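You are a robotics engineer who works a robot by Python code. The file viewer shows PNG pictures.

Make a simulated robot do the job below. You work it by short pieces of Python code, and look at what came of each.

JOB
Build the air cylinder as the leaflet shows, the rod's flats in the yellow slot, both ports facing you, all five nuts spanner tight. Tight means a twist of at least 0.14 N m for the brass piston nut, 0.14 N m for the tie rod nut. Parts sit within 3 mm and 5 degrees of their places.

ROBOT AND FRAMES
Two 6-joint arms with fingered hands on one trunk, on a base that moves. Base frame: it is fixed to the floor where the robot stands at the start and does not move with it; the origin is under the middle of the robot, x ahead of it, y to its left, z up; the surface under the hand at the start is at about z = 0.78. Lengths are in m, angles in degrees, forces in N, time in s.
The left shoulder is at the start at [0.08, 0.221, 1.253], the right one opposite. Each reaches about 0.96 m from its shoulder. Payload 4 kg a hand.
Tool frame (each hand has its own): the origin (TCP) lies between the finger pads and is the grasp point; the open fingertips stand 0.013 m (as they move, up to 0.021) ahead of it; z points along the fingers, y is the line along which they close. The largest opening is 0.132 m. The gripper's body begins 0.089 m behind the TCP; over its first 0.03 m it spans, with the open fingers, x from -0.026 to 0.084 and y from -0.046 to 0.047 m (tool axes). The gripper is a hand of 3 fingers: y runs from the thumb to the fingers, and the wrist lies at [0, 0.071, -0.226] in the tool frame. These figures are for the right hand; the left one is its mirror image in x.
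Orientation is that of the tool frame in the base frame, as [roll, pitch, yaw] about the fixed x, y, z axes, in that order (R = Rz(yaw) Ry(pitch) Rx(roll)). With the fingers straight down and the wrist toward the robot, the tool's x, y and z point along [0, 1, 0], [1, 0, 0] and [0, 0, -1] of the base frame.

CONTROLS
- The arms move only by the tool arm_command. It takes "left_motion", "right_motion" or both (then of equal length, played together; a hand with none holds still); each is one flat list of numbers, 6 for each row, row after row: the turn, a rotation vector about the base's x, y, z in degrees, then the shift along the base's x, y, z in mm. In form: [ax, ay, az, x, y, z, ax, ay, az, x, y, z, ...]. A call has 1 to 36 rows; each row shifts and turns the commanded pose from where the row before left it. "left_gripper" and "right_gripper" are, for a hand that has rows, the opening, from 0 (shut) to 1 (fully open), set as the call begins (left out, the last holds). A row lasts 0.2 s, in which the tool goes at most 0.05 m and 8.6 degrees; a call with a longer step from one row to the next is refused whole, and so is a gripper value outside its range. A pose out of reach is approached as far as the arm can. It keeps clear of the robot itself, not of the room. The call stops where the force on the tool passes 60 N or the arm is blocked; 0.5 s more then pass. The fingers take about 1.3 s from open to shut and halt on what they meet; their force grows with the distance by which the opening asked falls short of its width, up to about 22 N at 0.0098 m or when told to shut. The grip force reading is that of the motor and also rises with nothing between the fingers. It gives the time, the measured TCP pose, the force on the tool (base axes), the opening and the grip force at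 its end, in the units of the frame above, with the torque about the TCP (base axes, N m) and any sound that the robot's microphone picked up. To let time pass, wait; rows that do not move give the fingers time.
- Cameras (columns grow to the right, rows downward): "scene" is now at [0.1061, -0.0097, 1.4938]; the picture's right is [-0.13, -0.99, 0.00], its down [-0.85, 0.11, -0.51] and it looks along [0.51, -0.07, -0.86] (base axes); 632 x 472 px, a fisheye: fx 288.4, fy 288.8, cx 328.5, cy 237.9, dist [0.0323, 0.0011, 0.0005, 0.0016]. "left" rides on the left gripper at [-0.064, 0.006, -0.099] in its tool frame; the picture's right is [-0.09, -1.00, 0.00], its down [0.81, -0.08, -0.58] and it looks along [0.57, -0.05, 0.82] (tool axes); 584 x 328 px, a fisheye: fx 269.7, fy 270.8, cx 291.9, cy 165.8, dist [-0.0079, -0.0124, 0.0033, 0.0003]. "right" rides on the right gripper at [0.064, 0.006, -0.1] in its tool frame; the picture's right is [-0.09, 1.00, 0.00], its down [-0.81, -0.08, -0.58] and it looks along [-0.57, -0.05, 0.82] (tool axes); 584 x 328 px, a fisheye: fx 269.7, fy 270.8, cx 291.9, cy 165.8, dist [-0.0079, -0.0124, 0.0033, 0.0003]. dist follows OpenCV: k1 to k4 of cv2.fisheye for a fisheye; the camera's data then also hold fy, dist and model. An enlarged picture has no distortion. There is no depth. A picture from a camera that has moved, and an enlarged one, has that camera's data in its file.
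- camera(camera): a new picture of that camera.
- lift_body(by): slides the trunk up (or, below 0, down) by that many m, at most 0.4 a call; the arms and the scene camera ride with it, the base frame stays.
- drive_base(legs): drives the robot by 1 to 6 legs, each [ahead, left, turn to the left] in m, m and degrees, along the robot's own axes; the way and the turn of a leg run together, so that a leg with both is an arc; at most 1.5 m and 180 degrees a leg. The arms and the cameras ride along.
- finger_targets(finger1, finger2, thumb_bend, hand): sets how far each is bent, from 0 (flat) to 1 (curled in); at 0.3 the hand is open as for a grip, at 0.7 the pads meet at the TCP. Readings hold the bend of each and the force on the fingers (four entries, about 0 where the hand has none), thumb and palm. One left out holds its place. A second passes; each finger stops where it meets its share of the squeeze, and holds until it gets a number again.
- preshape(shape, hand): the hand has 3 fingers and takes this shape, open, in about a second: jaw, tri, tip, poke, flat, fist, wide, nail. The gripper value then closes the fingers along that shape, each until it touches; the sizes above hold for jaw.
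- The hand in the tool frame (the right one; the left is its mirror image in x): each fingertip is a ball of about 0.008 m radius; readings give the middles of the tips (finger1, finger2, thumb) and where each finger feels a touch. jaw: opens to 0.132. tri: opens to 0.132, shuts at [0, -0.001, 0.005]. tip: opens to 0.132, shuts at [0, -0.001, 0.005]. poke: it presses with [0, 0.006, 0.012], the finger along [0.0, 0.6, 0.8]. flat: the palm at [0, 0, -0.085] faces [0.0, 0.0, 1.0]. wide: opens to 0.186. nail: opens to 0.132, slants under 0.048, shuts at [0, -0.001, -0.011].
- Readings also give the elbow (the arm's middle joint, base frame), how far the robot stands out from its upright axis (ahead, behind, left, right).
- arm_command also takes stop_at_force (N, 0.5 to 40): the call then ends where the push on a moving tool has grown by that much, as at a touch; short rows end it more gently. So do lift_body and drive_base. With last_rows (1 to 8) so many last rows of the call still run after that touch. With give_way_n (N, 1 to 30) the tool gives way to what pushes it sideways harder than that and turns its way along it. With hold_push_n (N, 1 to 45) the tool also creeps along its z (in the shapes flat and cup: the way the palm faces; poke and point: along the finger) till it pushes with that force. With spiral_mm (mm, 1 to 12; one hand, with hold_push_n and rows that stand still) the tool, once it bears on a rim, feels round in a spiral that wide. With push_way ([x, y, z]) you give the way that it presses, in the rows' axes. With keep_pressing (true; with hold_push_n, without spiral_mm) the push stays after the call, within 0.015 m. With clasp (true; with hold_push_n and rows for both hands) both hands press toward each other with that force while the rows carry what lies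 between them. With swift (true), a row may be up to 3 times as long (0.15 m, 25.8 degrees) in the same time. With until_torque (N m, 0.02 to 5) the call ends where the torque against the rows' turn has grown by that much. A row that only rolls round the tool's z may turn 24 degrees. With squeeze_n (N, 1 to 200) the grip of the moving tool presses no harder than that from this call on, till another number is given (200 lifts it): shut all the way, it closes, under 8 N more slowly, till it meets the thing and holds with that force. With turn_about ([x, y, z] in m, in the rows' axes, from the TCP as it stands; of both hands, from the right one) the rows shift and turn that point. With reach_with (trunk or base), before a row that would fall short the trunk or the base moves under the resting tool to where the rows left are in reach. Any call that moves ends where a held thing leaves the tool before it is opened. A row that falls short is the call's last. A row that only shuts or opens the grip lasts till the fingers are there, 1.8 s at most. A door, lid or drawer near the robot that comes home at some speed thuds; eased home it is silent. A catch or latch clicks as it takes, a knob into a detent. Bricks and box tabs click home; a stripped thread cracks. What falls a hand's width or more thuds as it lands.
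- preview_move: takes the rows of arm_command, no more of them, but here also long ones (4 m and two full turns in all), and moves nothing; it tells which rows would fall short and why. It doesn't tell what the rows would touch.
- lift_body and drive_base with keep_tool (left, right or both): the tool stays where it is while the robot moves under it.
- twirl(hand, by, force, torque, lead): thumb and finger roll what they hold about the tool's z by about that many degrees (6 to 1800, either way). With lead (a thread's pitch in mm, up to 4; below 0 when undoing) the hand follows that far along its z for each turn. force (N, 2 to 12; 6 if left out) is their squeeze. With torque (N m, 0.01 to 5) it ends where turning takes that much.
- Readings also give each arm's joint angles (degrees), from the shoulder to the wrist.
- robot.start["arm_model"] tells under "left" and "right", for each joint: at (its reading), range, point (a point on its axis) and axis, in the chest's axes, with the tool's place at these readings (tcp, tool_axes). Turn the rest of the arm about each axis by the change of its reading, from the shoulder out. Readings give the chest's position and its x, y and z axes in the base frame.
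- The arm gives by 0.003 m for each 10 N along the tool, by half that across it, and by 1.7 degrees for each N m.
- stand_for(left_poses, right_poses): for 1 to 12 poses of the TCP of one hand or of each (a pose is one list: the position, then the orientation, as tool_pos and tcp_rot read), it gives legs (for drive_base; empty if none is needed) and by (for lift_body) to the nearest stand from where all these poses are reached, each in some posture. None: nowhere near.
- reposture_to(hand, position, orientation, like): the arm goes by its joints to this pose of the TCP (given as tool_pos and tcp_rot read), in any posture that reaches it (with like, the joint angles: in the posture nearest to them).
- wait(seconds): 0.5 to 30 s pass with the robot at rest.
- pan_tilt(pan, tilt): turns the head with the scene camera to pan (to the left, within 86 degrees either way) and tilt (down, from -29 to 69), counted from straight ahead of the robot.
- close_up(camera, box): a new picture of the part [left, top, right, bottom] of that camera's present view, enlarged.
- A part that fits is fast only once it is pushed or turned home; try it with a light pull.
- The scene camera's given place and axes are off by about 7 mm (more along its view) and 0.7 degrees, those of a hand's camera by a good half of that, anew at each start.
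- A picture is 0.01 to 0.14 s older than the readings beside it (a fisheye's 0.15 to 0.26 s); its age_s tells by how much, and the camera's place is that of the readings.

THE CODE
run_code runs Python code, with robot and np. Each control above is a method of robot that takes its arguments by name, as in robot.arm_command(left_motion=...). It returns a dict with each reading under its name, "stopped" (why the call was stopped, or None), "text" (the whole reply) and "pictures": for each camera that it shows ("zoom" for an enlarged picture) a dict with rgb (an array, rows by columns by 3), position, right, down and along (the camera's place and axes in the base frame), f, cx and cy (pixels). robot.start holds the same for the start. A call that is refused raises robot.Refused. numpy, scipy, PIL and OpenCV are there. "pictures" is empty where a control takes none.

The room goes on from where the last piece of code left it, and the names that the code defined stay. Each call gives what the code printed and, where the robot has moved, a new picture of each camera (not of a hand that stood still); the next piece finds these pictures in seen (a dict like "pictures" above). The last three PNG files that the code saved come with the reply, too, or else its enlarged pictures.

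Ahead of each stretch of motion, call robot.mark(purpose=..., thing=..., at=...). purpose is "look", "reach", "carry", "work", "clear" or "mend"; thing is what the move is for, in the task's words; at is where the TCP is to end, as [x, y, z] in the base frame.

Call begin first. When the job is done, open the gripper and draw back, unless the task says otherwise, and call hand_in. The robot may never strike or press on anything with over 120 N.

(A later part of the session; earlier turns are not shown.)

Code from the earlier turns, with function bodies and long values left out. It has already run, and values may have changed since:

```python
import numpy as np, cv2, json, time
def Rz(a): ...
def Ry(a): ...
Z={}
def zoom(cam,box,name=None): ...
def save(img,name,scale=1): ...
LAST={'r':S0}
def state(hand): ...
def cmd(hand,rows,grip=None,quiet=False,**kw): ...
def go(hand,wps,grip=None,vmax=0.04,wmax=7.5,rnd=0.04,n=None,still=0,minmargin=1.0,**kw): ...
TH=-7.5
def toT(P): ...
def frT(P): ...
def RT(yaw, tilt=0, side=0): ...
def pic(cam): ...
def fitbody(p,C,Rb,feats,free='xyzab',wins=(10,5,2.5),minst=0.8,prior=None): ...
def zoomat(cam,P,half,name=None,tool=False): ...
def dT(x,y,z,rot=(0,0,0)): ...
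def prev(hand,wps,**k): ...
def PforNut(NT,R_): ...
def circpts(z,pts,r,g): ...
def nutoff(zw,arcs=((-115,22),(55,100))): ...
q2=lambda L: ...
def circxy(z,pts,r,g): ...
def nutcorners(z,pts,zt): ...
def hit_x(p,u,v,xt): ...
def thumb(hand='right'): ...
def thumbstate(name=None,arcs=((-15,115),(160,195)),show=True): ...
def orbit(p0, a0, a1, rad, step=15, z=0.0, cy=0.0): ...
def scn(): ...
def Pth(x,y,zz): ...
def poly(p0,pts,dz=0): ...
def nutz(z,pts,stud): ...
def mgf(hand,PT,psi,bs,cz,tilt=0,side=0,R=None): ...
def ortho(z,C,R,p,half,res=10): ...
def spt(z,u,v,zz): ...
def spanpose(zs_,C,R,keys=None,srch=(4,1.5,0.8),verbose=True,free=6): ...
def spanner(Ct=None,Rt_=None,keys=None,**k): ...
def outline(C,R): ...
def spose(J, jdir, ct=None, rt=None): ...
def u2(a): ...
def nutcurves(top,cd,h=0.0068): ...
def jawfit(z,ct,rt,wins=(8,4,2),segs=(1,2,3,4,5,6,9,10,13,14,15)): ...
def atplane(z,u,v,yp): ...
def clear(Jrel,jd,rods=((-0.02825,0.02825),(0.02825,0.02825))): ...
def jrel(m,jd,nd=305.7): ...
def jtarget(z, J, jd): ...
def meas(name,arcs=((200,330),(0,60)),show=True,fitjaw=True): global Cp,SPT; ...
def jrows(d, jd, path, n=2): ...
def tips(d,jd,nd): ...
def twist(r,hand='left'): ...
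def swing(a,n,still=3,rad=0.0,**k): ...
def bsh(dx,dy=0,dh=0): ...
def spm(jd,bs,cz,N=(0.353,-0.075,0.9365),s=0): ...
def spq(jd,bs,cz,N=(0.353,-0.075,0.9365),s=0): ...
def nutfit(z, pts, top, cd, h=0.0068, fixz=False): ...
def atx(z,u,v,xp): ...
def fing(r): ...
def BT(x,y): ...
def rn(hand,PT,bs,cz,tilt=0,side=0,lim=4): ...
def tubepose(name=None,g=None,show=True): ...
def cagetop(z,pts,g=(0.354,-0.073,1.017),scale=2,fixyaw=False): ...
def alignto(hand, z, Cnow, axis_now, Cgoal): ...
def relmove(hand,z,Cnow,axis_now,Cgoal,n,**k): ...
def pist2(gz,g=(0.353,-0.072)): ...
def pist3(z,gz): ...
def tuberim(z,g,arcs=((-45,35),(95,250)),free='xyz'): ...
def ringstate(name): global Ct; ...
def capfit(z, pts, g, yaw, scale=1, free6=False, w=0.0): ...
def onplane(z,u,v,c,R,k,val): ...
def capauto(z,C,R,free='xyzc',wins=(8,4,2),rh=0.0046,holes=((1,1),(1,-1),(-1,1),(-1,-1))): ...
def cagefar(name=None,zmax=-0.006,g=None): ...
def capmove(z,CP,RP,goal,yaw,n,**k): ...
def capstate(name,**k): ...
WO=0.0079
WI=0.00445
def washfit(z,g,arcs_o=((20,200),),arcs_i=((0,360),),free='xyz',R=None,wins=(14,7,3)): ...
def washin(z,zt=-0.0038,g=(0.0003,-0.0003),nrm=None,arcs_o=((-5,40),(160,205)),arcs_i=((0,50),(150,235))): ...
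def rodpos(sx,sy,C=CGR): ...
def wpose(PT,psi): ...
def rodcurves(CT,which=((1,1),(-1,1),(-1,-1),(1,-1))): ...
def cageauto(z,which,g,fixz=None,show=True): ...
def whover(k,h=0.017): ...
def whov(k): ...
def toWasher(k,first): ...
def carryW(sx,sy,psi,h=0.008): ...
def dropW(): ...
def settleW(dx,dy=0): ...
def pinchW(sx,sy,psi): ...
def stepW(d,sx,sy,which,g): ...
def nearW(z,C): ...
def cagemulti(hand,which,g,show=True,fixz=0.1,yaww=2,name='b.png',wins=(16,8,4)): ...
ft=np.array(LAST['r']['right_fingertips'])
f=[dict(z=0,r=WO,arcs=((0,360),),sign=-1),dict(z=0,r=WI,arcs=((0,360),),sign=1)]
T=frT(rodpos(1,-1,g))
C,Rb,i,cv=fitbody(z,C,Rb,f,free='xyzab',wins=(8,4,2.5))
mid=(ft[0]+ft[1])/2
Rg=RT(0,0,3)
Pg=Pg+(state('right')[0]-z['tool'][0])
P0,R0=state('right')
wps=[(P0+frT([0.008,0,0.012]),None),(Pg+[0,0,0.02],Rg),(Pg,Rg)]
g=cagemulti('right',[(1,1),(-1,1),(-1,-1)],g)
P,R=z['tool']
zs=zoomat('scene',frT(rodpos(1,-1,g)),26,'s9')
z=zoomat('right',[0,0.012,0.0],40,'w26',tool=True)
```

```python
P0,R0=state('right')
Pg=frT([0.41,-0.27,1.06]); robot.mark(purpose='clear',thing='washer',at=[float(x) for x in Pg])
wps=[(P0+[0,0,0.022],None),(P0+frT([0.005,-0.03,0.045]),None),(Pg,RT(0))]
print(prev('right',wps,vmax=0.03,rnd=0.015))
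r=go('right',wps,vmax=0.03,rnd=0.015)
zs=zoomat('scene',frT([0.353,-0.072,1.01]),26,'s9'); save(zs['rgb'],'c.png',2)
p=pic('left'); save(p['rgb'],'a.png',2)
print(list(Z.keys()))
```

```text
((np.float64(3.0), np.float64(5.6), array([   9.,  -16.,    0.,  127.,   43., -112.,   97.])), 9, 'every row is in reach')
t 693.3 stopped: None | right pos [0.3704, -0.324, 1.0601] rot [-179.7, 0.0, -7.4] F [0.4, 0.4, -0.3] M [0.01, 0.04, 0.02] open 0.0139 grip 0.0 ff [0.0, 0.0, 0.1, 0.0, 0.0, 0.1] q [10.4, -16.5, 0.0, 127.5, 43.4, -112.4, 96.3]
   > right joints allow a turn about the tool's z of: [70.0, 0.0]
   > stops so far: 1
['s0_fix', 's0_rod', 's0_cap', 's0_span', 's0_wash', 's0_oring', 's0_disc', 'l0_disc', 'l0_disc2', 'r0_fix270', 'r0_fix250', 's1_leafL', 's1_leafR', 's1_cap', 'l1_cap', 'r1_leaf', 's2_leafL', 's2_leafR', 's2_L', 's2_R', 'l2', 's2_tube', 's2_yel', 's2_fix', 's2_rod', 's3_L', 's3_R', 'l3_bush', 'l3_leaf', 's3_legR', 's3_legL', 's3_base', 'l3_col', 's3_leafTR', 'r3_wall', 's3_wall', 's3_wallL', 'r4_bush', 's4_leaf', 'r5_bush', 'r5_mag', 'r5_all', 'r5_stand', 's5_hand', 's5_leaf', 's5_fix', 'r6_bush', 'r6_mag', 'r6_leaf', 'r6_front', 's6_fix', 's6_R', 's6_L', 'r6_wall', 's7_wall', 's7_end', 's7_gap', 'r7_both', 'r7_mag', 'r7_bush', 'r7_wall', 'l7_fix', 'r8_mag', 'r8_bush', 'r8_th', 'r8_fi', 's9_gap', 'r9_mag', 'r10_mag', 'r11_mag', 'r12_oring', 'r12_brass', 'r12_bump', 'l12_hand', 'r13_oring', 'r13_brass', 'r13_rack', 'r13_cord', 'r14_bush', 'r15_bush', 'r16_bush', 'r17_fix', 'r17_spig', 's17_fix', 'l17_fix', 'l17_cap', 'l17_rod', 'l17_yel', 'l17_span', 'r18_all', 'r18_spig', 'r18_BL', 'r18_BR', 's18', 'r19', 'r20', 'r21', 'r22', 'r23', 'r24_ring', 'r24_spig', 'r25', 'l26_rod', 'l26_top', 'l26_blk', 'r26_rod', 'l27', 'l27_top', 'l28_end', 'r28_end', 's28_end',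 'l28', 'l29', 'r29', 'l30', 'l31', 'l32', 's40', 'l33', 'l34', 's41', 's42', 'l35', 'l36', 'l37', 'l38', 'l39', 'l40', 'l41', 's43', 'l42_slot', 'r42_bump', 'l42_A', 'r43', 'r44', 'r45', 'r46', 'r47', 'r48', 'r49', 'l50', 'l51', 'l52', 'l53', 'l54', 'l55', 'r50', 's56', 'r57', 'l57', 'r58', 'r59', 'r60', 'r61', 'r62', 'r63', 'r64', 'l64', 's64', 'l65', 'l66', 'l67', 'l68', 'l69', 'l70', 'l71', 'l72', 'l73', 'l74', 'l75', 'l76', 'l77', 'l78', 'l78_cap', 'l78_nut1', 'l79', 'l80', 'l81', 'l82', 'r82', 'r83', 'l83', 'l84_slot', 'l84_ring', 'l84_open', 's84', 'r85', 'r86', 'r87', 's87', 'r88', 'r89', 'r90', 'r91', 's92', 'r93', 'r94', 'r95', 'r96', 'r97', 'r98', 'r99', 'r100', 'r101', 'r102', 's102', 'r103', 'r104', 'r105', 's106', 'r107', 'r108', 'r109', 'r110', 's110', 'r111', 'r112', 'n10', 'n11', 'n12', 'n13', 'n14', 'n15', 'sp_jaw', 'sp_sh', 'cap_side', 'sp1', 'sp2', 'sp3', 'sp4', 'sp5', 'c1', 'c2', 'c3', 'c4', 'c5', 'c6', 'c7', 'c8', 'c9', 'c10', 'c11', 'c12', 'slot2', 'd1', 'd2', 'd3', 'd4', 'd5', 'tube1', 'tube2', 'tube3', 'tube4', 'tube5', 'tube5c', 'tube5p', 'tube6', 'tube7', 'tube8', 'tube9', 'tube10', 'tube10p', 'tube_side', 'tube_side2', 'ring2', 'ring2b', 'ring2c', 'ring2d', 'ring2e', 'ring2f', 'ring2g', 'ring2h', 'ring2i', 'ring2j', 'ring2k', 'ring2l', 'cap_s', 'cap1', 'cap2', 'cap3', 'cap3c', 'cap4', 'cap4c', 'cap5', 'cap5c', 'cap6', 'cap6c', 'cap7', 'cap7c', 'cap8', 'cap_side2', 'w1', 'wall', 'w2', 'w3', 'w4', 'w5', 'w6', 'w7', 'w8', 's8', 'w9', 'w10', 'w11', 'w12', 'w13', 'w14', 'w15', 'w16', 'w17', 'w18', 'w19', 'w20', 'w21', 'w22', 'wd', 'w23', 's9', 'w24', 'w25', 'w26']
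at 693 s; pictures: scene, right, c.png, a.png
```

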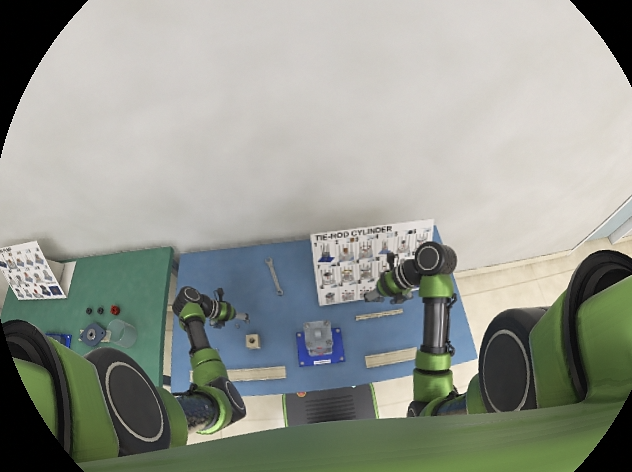

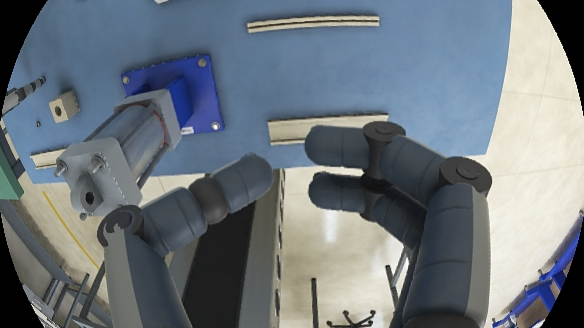

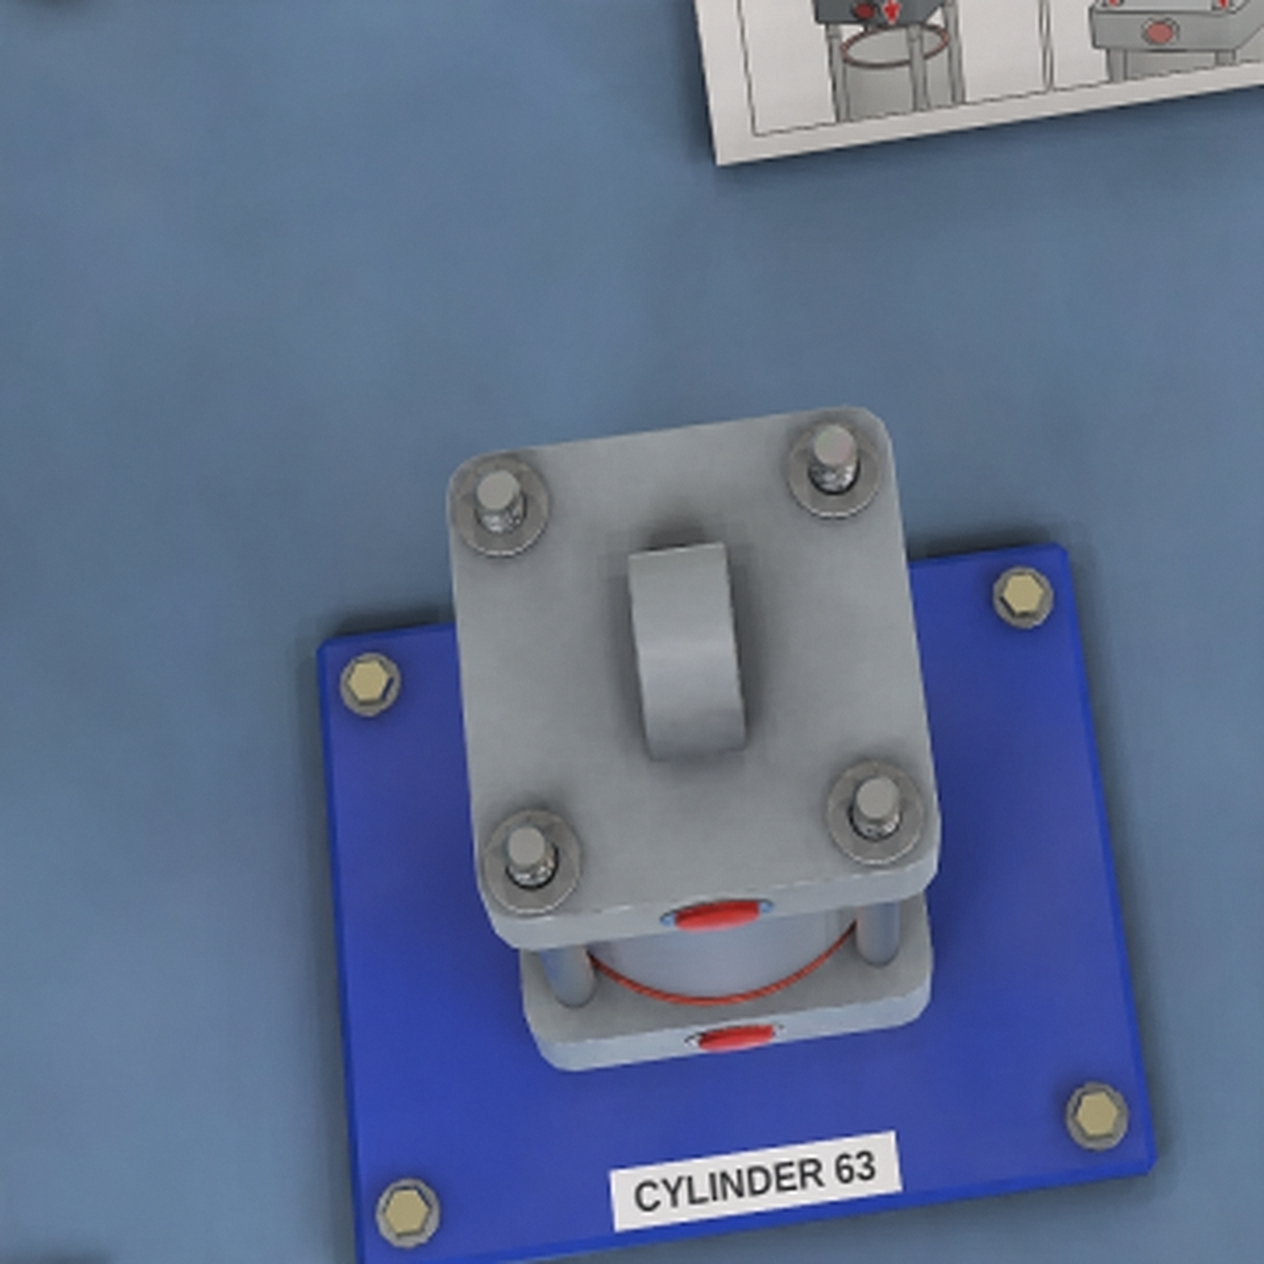

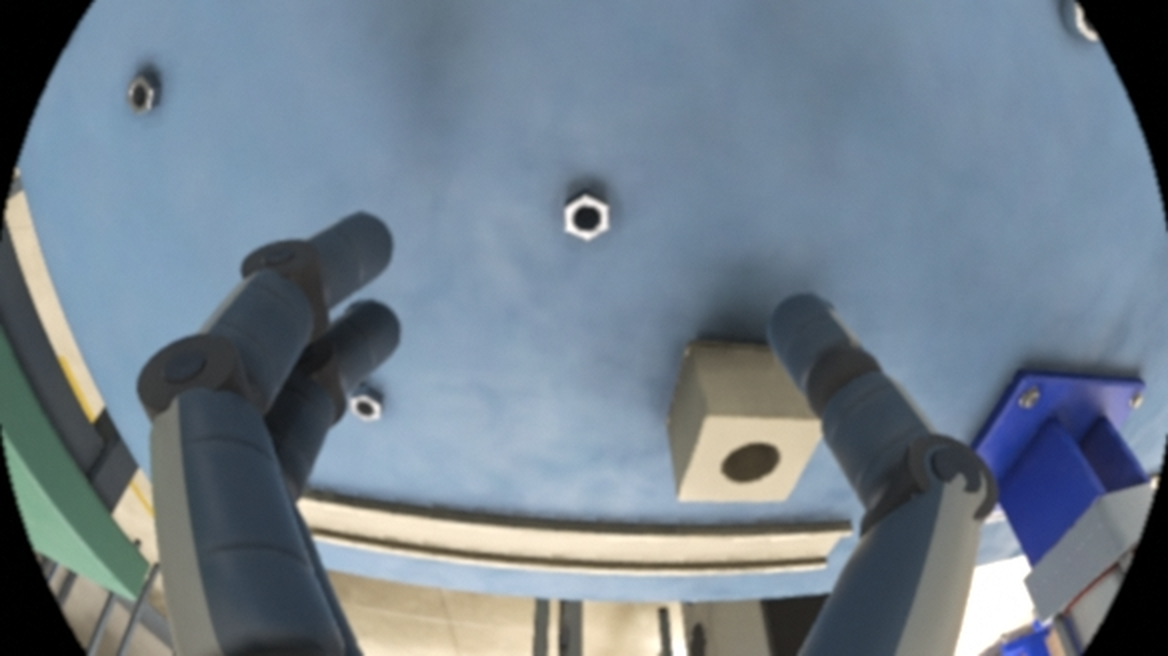

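```python
from PIL import Image
ks=['l27','l28','l30','l66','l68','l70','l72','l74','l76']
ims=[np.array(Image.fromarray(Z[k]['rgb'].astype(np.uint8)).resize((500,int(500*Z[k]['rgb'].shape[0]/Z[k]['rgb'].shape[1])))) for k in ks]
ims=[np.pad(i,((0,max(0,500-i.shape[0])),(0,0),(0,0)))[:500] for i in ims]
save(np.vstack([np.hstack(ims[i:i+3]) for i in (0,3,6)]),'a.png')
z=zoomat('left',frT([0.4617,0.2242,0.787]),20,'sn1'); save(z['rgb'],'b.png',1)
for k in ('s3_legR','s3_legL','s3_leafTR','s4_leaf','s5_leaf','r6_leaf'): print(k,Z[k]['rgb'].shape)
zl=zoomat('right',frT([0.53,-0.33,0.82]),80,'leaf15') if False else None
p=pic('scene'); zl=zoom('scene',[350,262,430,302],'leaf15'); save(zl['rgb'],'c.png',2)
```

```text
s3_legR (632, 632, 3)
s3_legL (632, 632, 3)
s3_leafTR (632, 632, 3)
s4_leaf (632, 632, 3)
s5_leaf (632, 632, 3)
r6_leaf (584, 584, 3)
at 693 s; pictures: a.png, b.png, c.png
```

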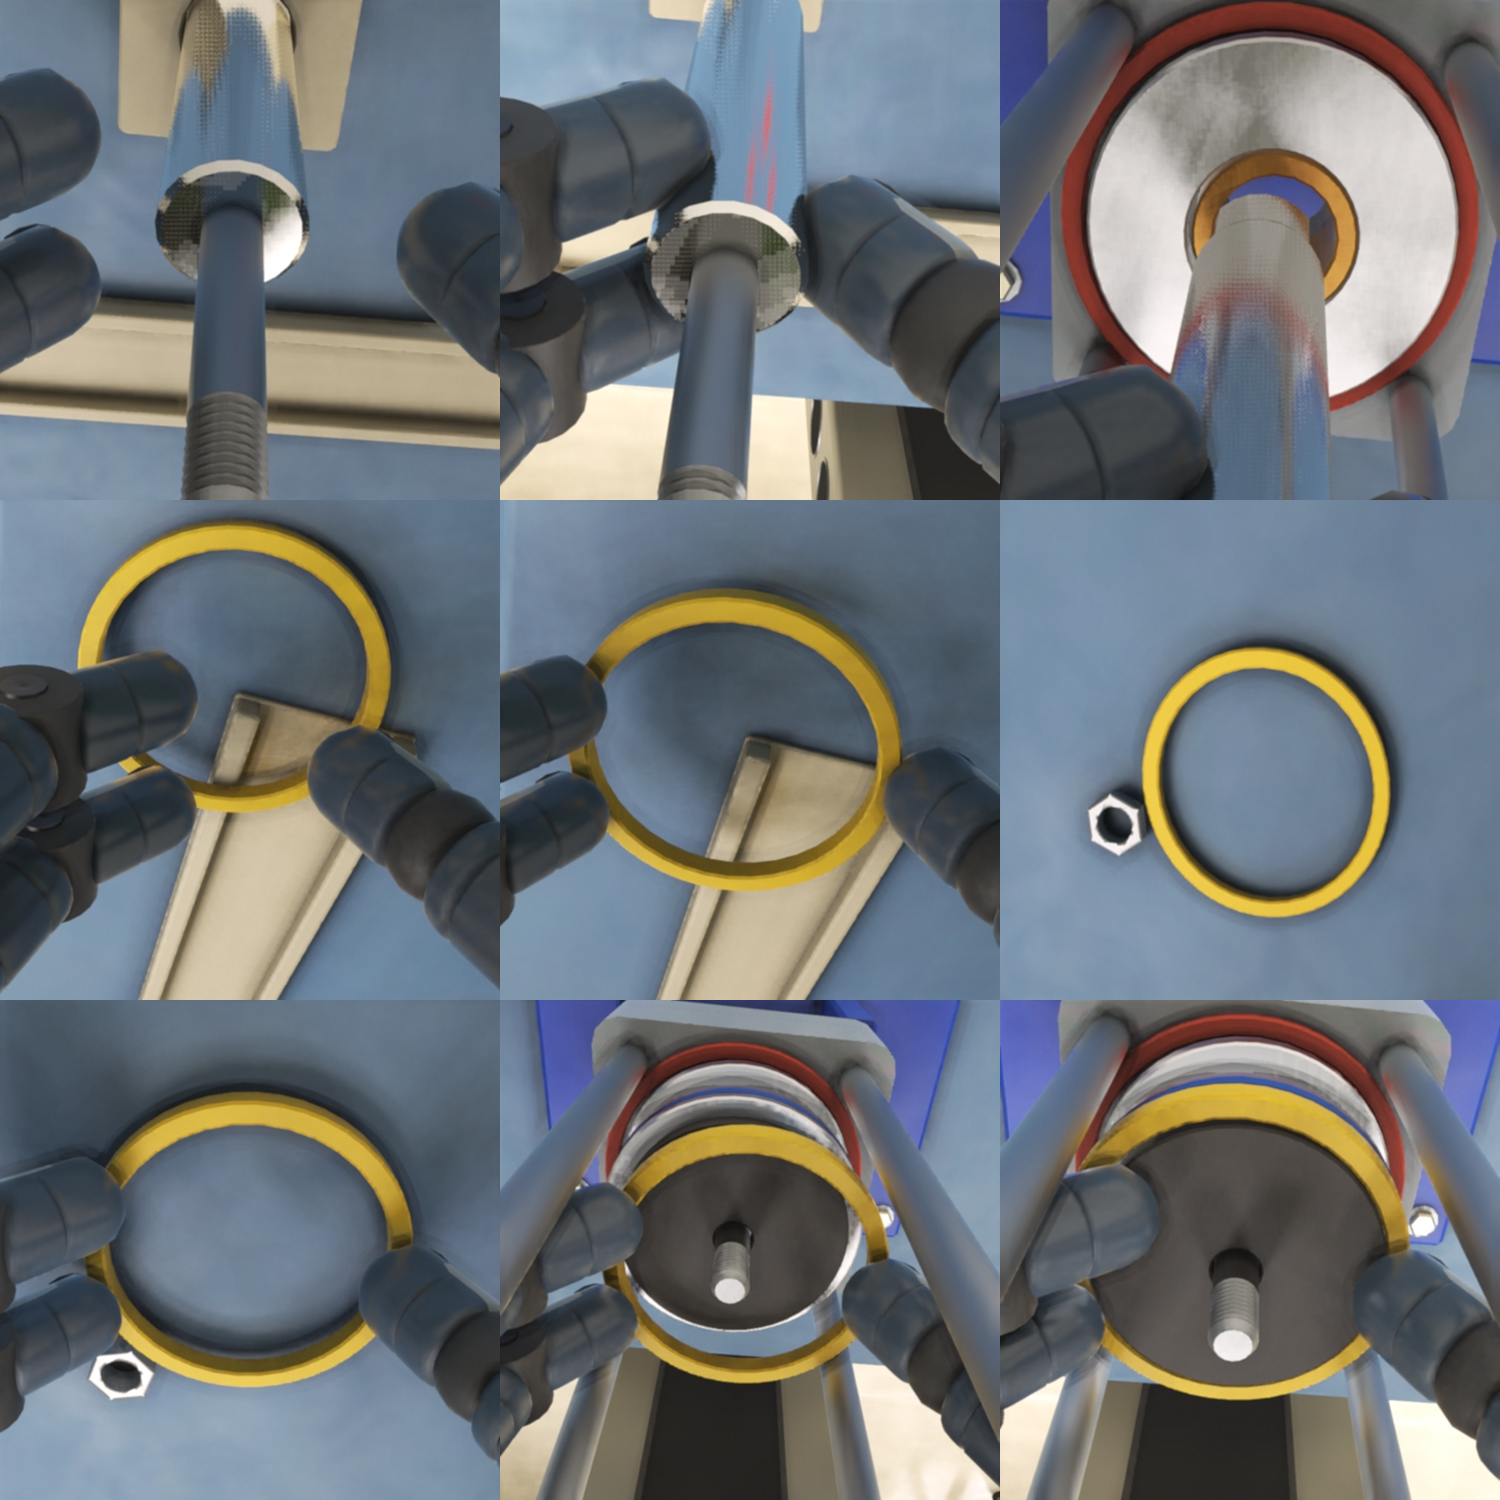

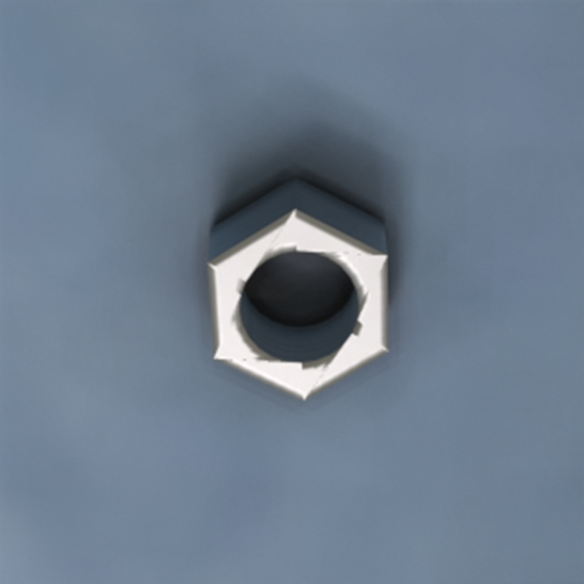

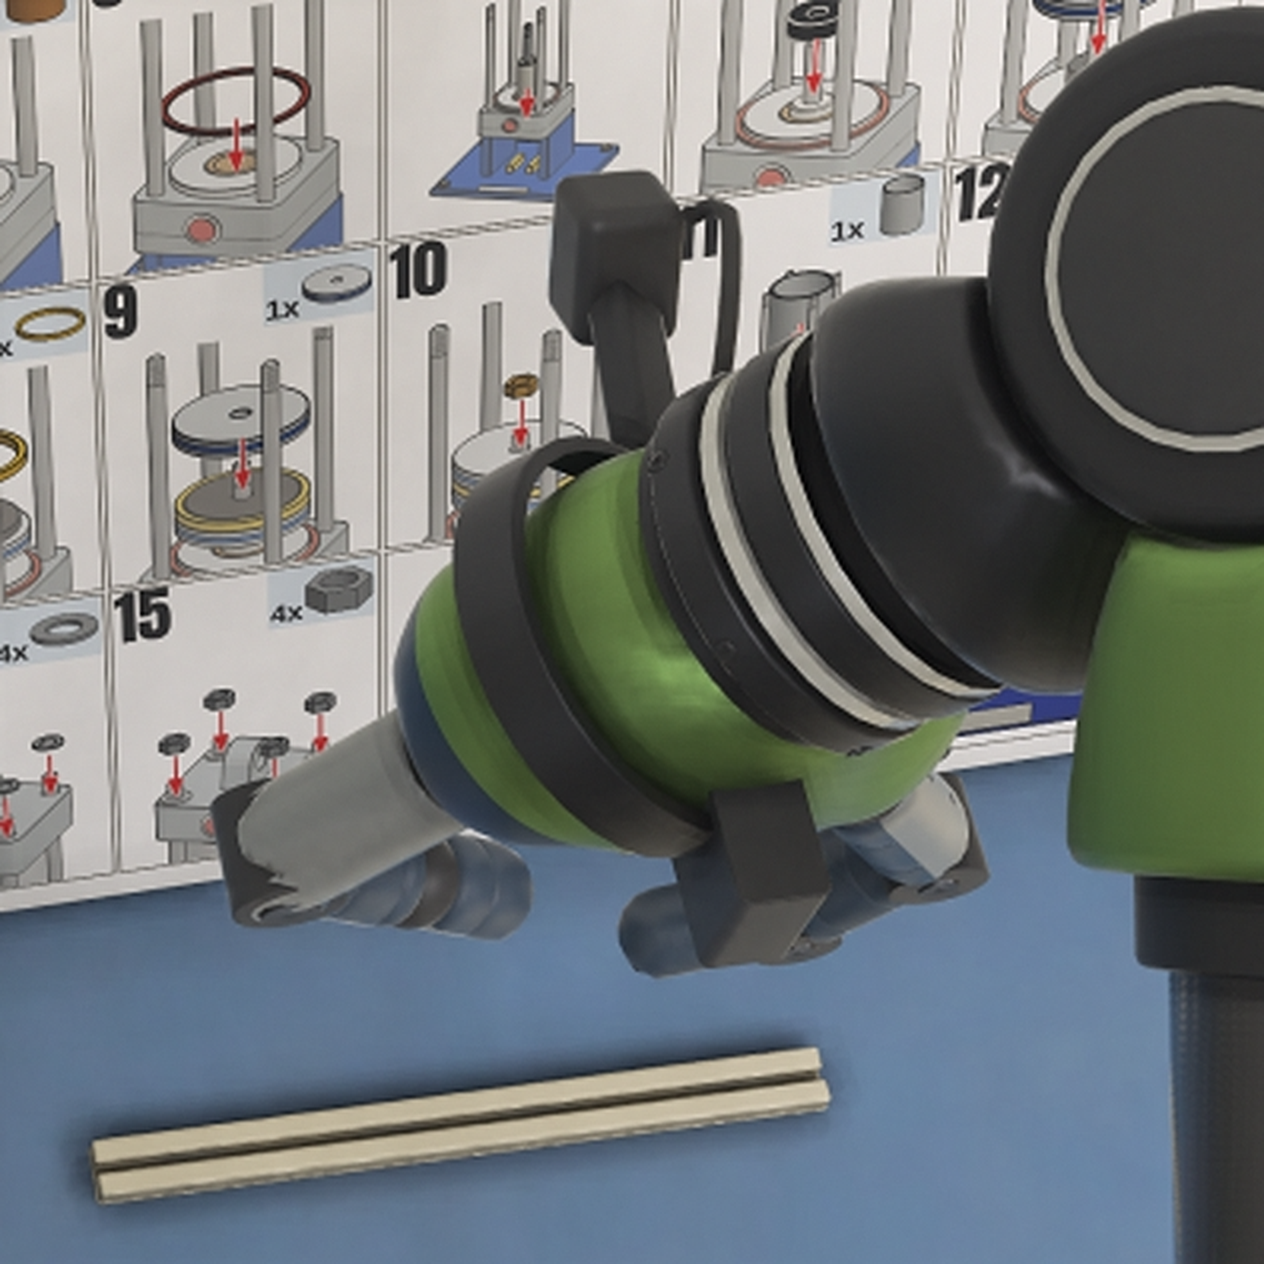

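```python
def sheet(ks,name,w=500,cols=3):
    ims=[np.array(Image.fromarray(Z[k]['rgb'].astype(np.uint8)).resize((w,int(w*Z[k]['rgb'].shape[0]/Z[k]['rgb'].shape[1])))) for k in ks]
    ims=[np.pad(i,((0,max(0,w-i.shape[0])),(0,0),(0,0)))[:w] for i in ims]
    while len(ims)%cols: ims.append(ims[0]*0)
    save(np.vstack([np.hstack(ims[i:i+cols]) for i in range(0,len(ims),cols)]),name)
sheet(['r85','r86','r87','r88','r89','r90','r91','r93','r94'],'a.png')
sheet(['r95','r96','r97','r98','r99','r100','r101','r102','r103'],'b.png')
sheet(['r104','r105','r107','r108','r109','r110','r111','r112','n10'],'c.png')
```

```text
at 693 s; pictures: a.png, b.png, c.png
```

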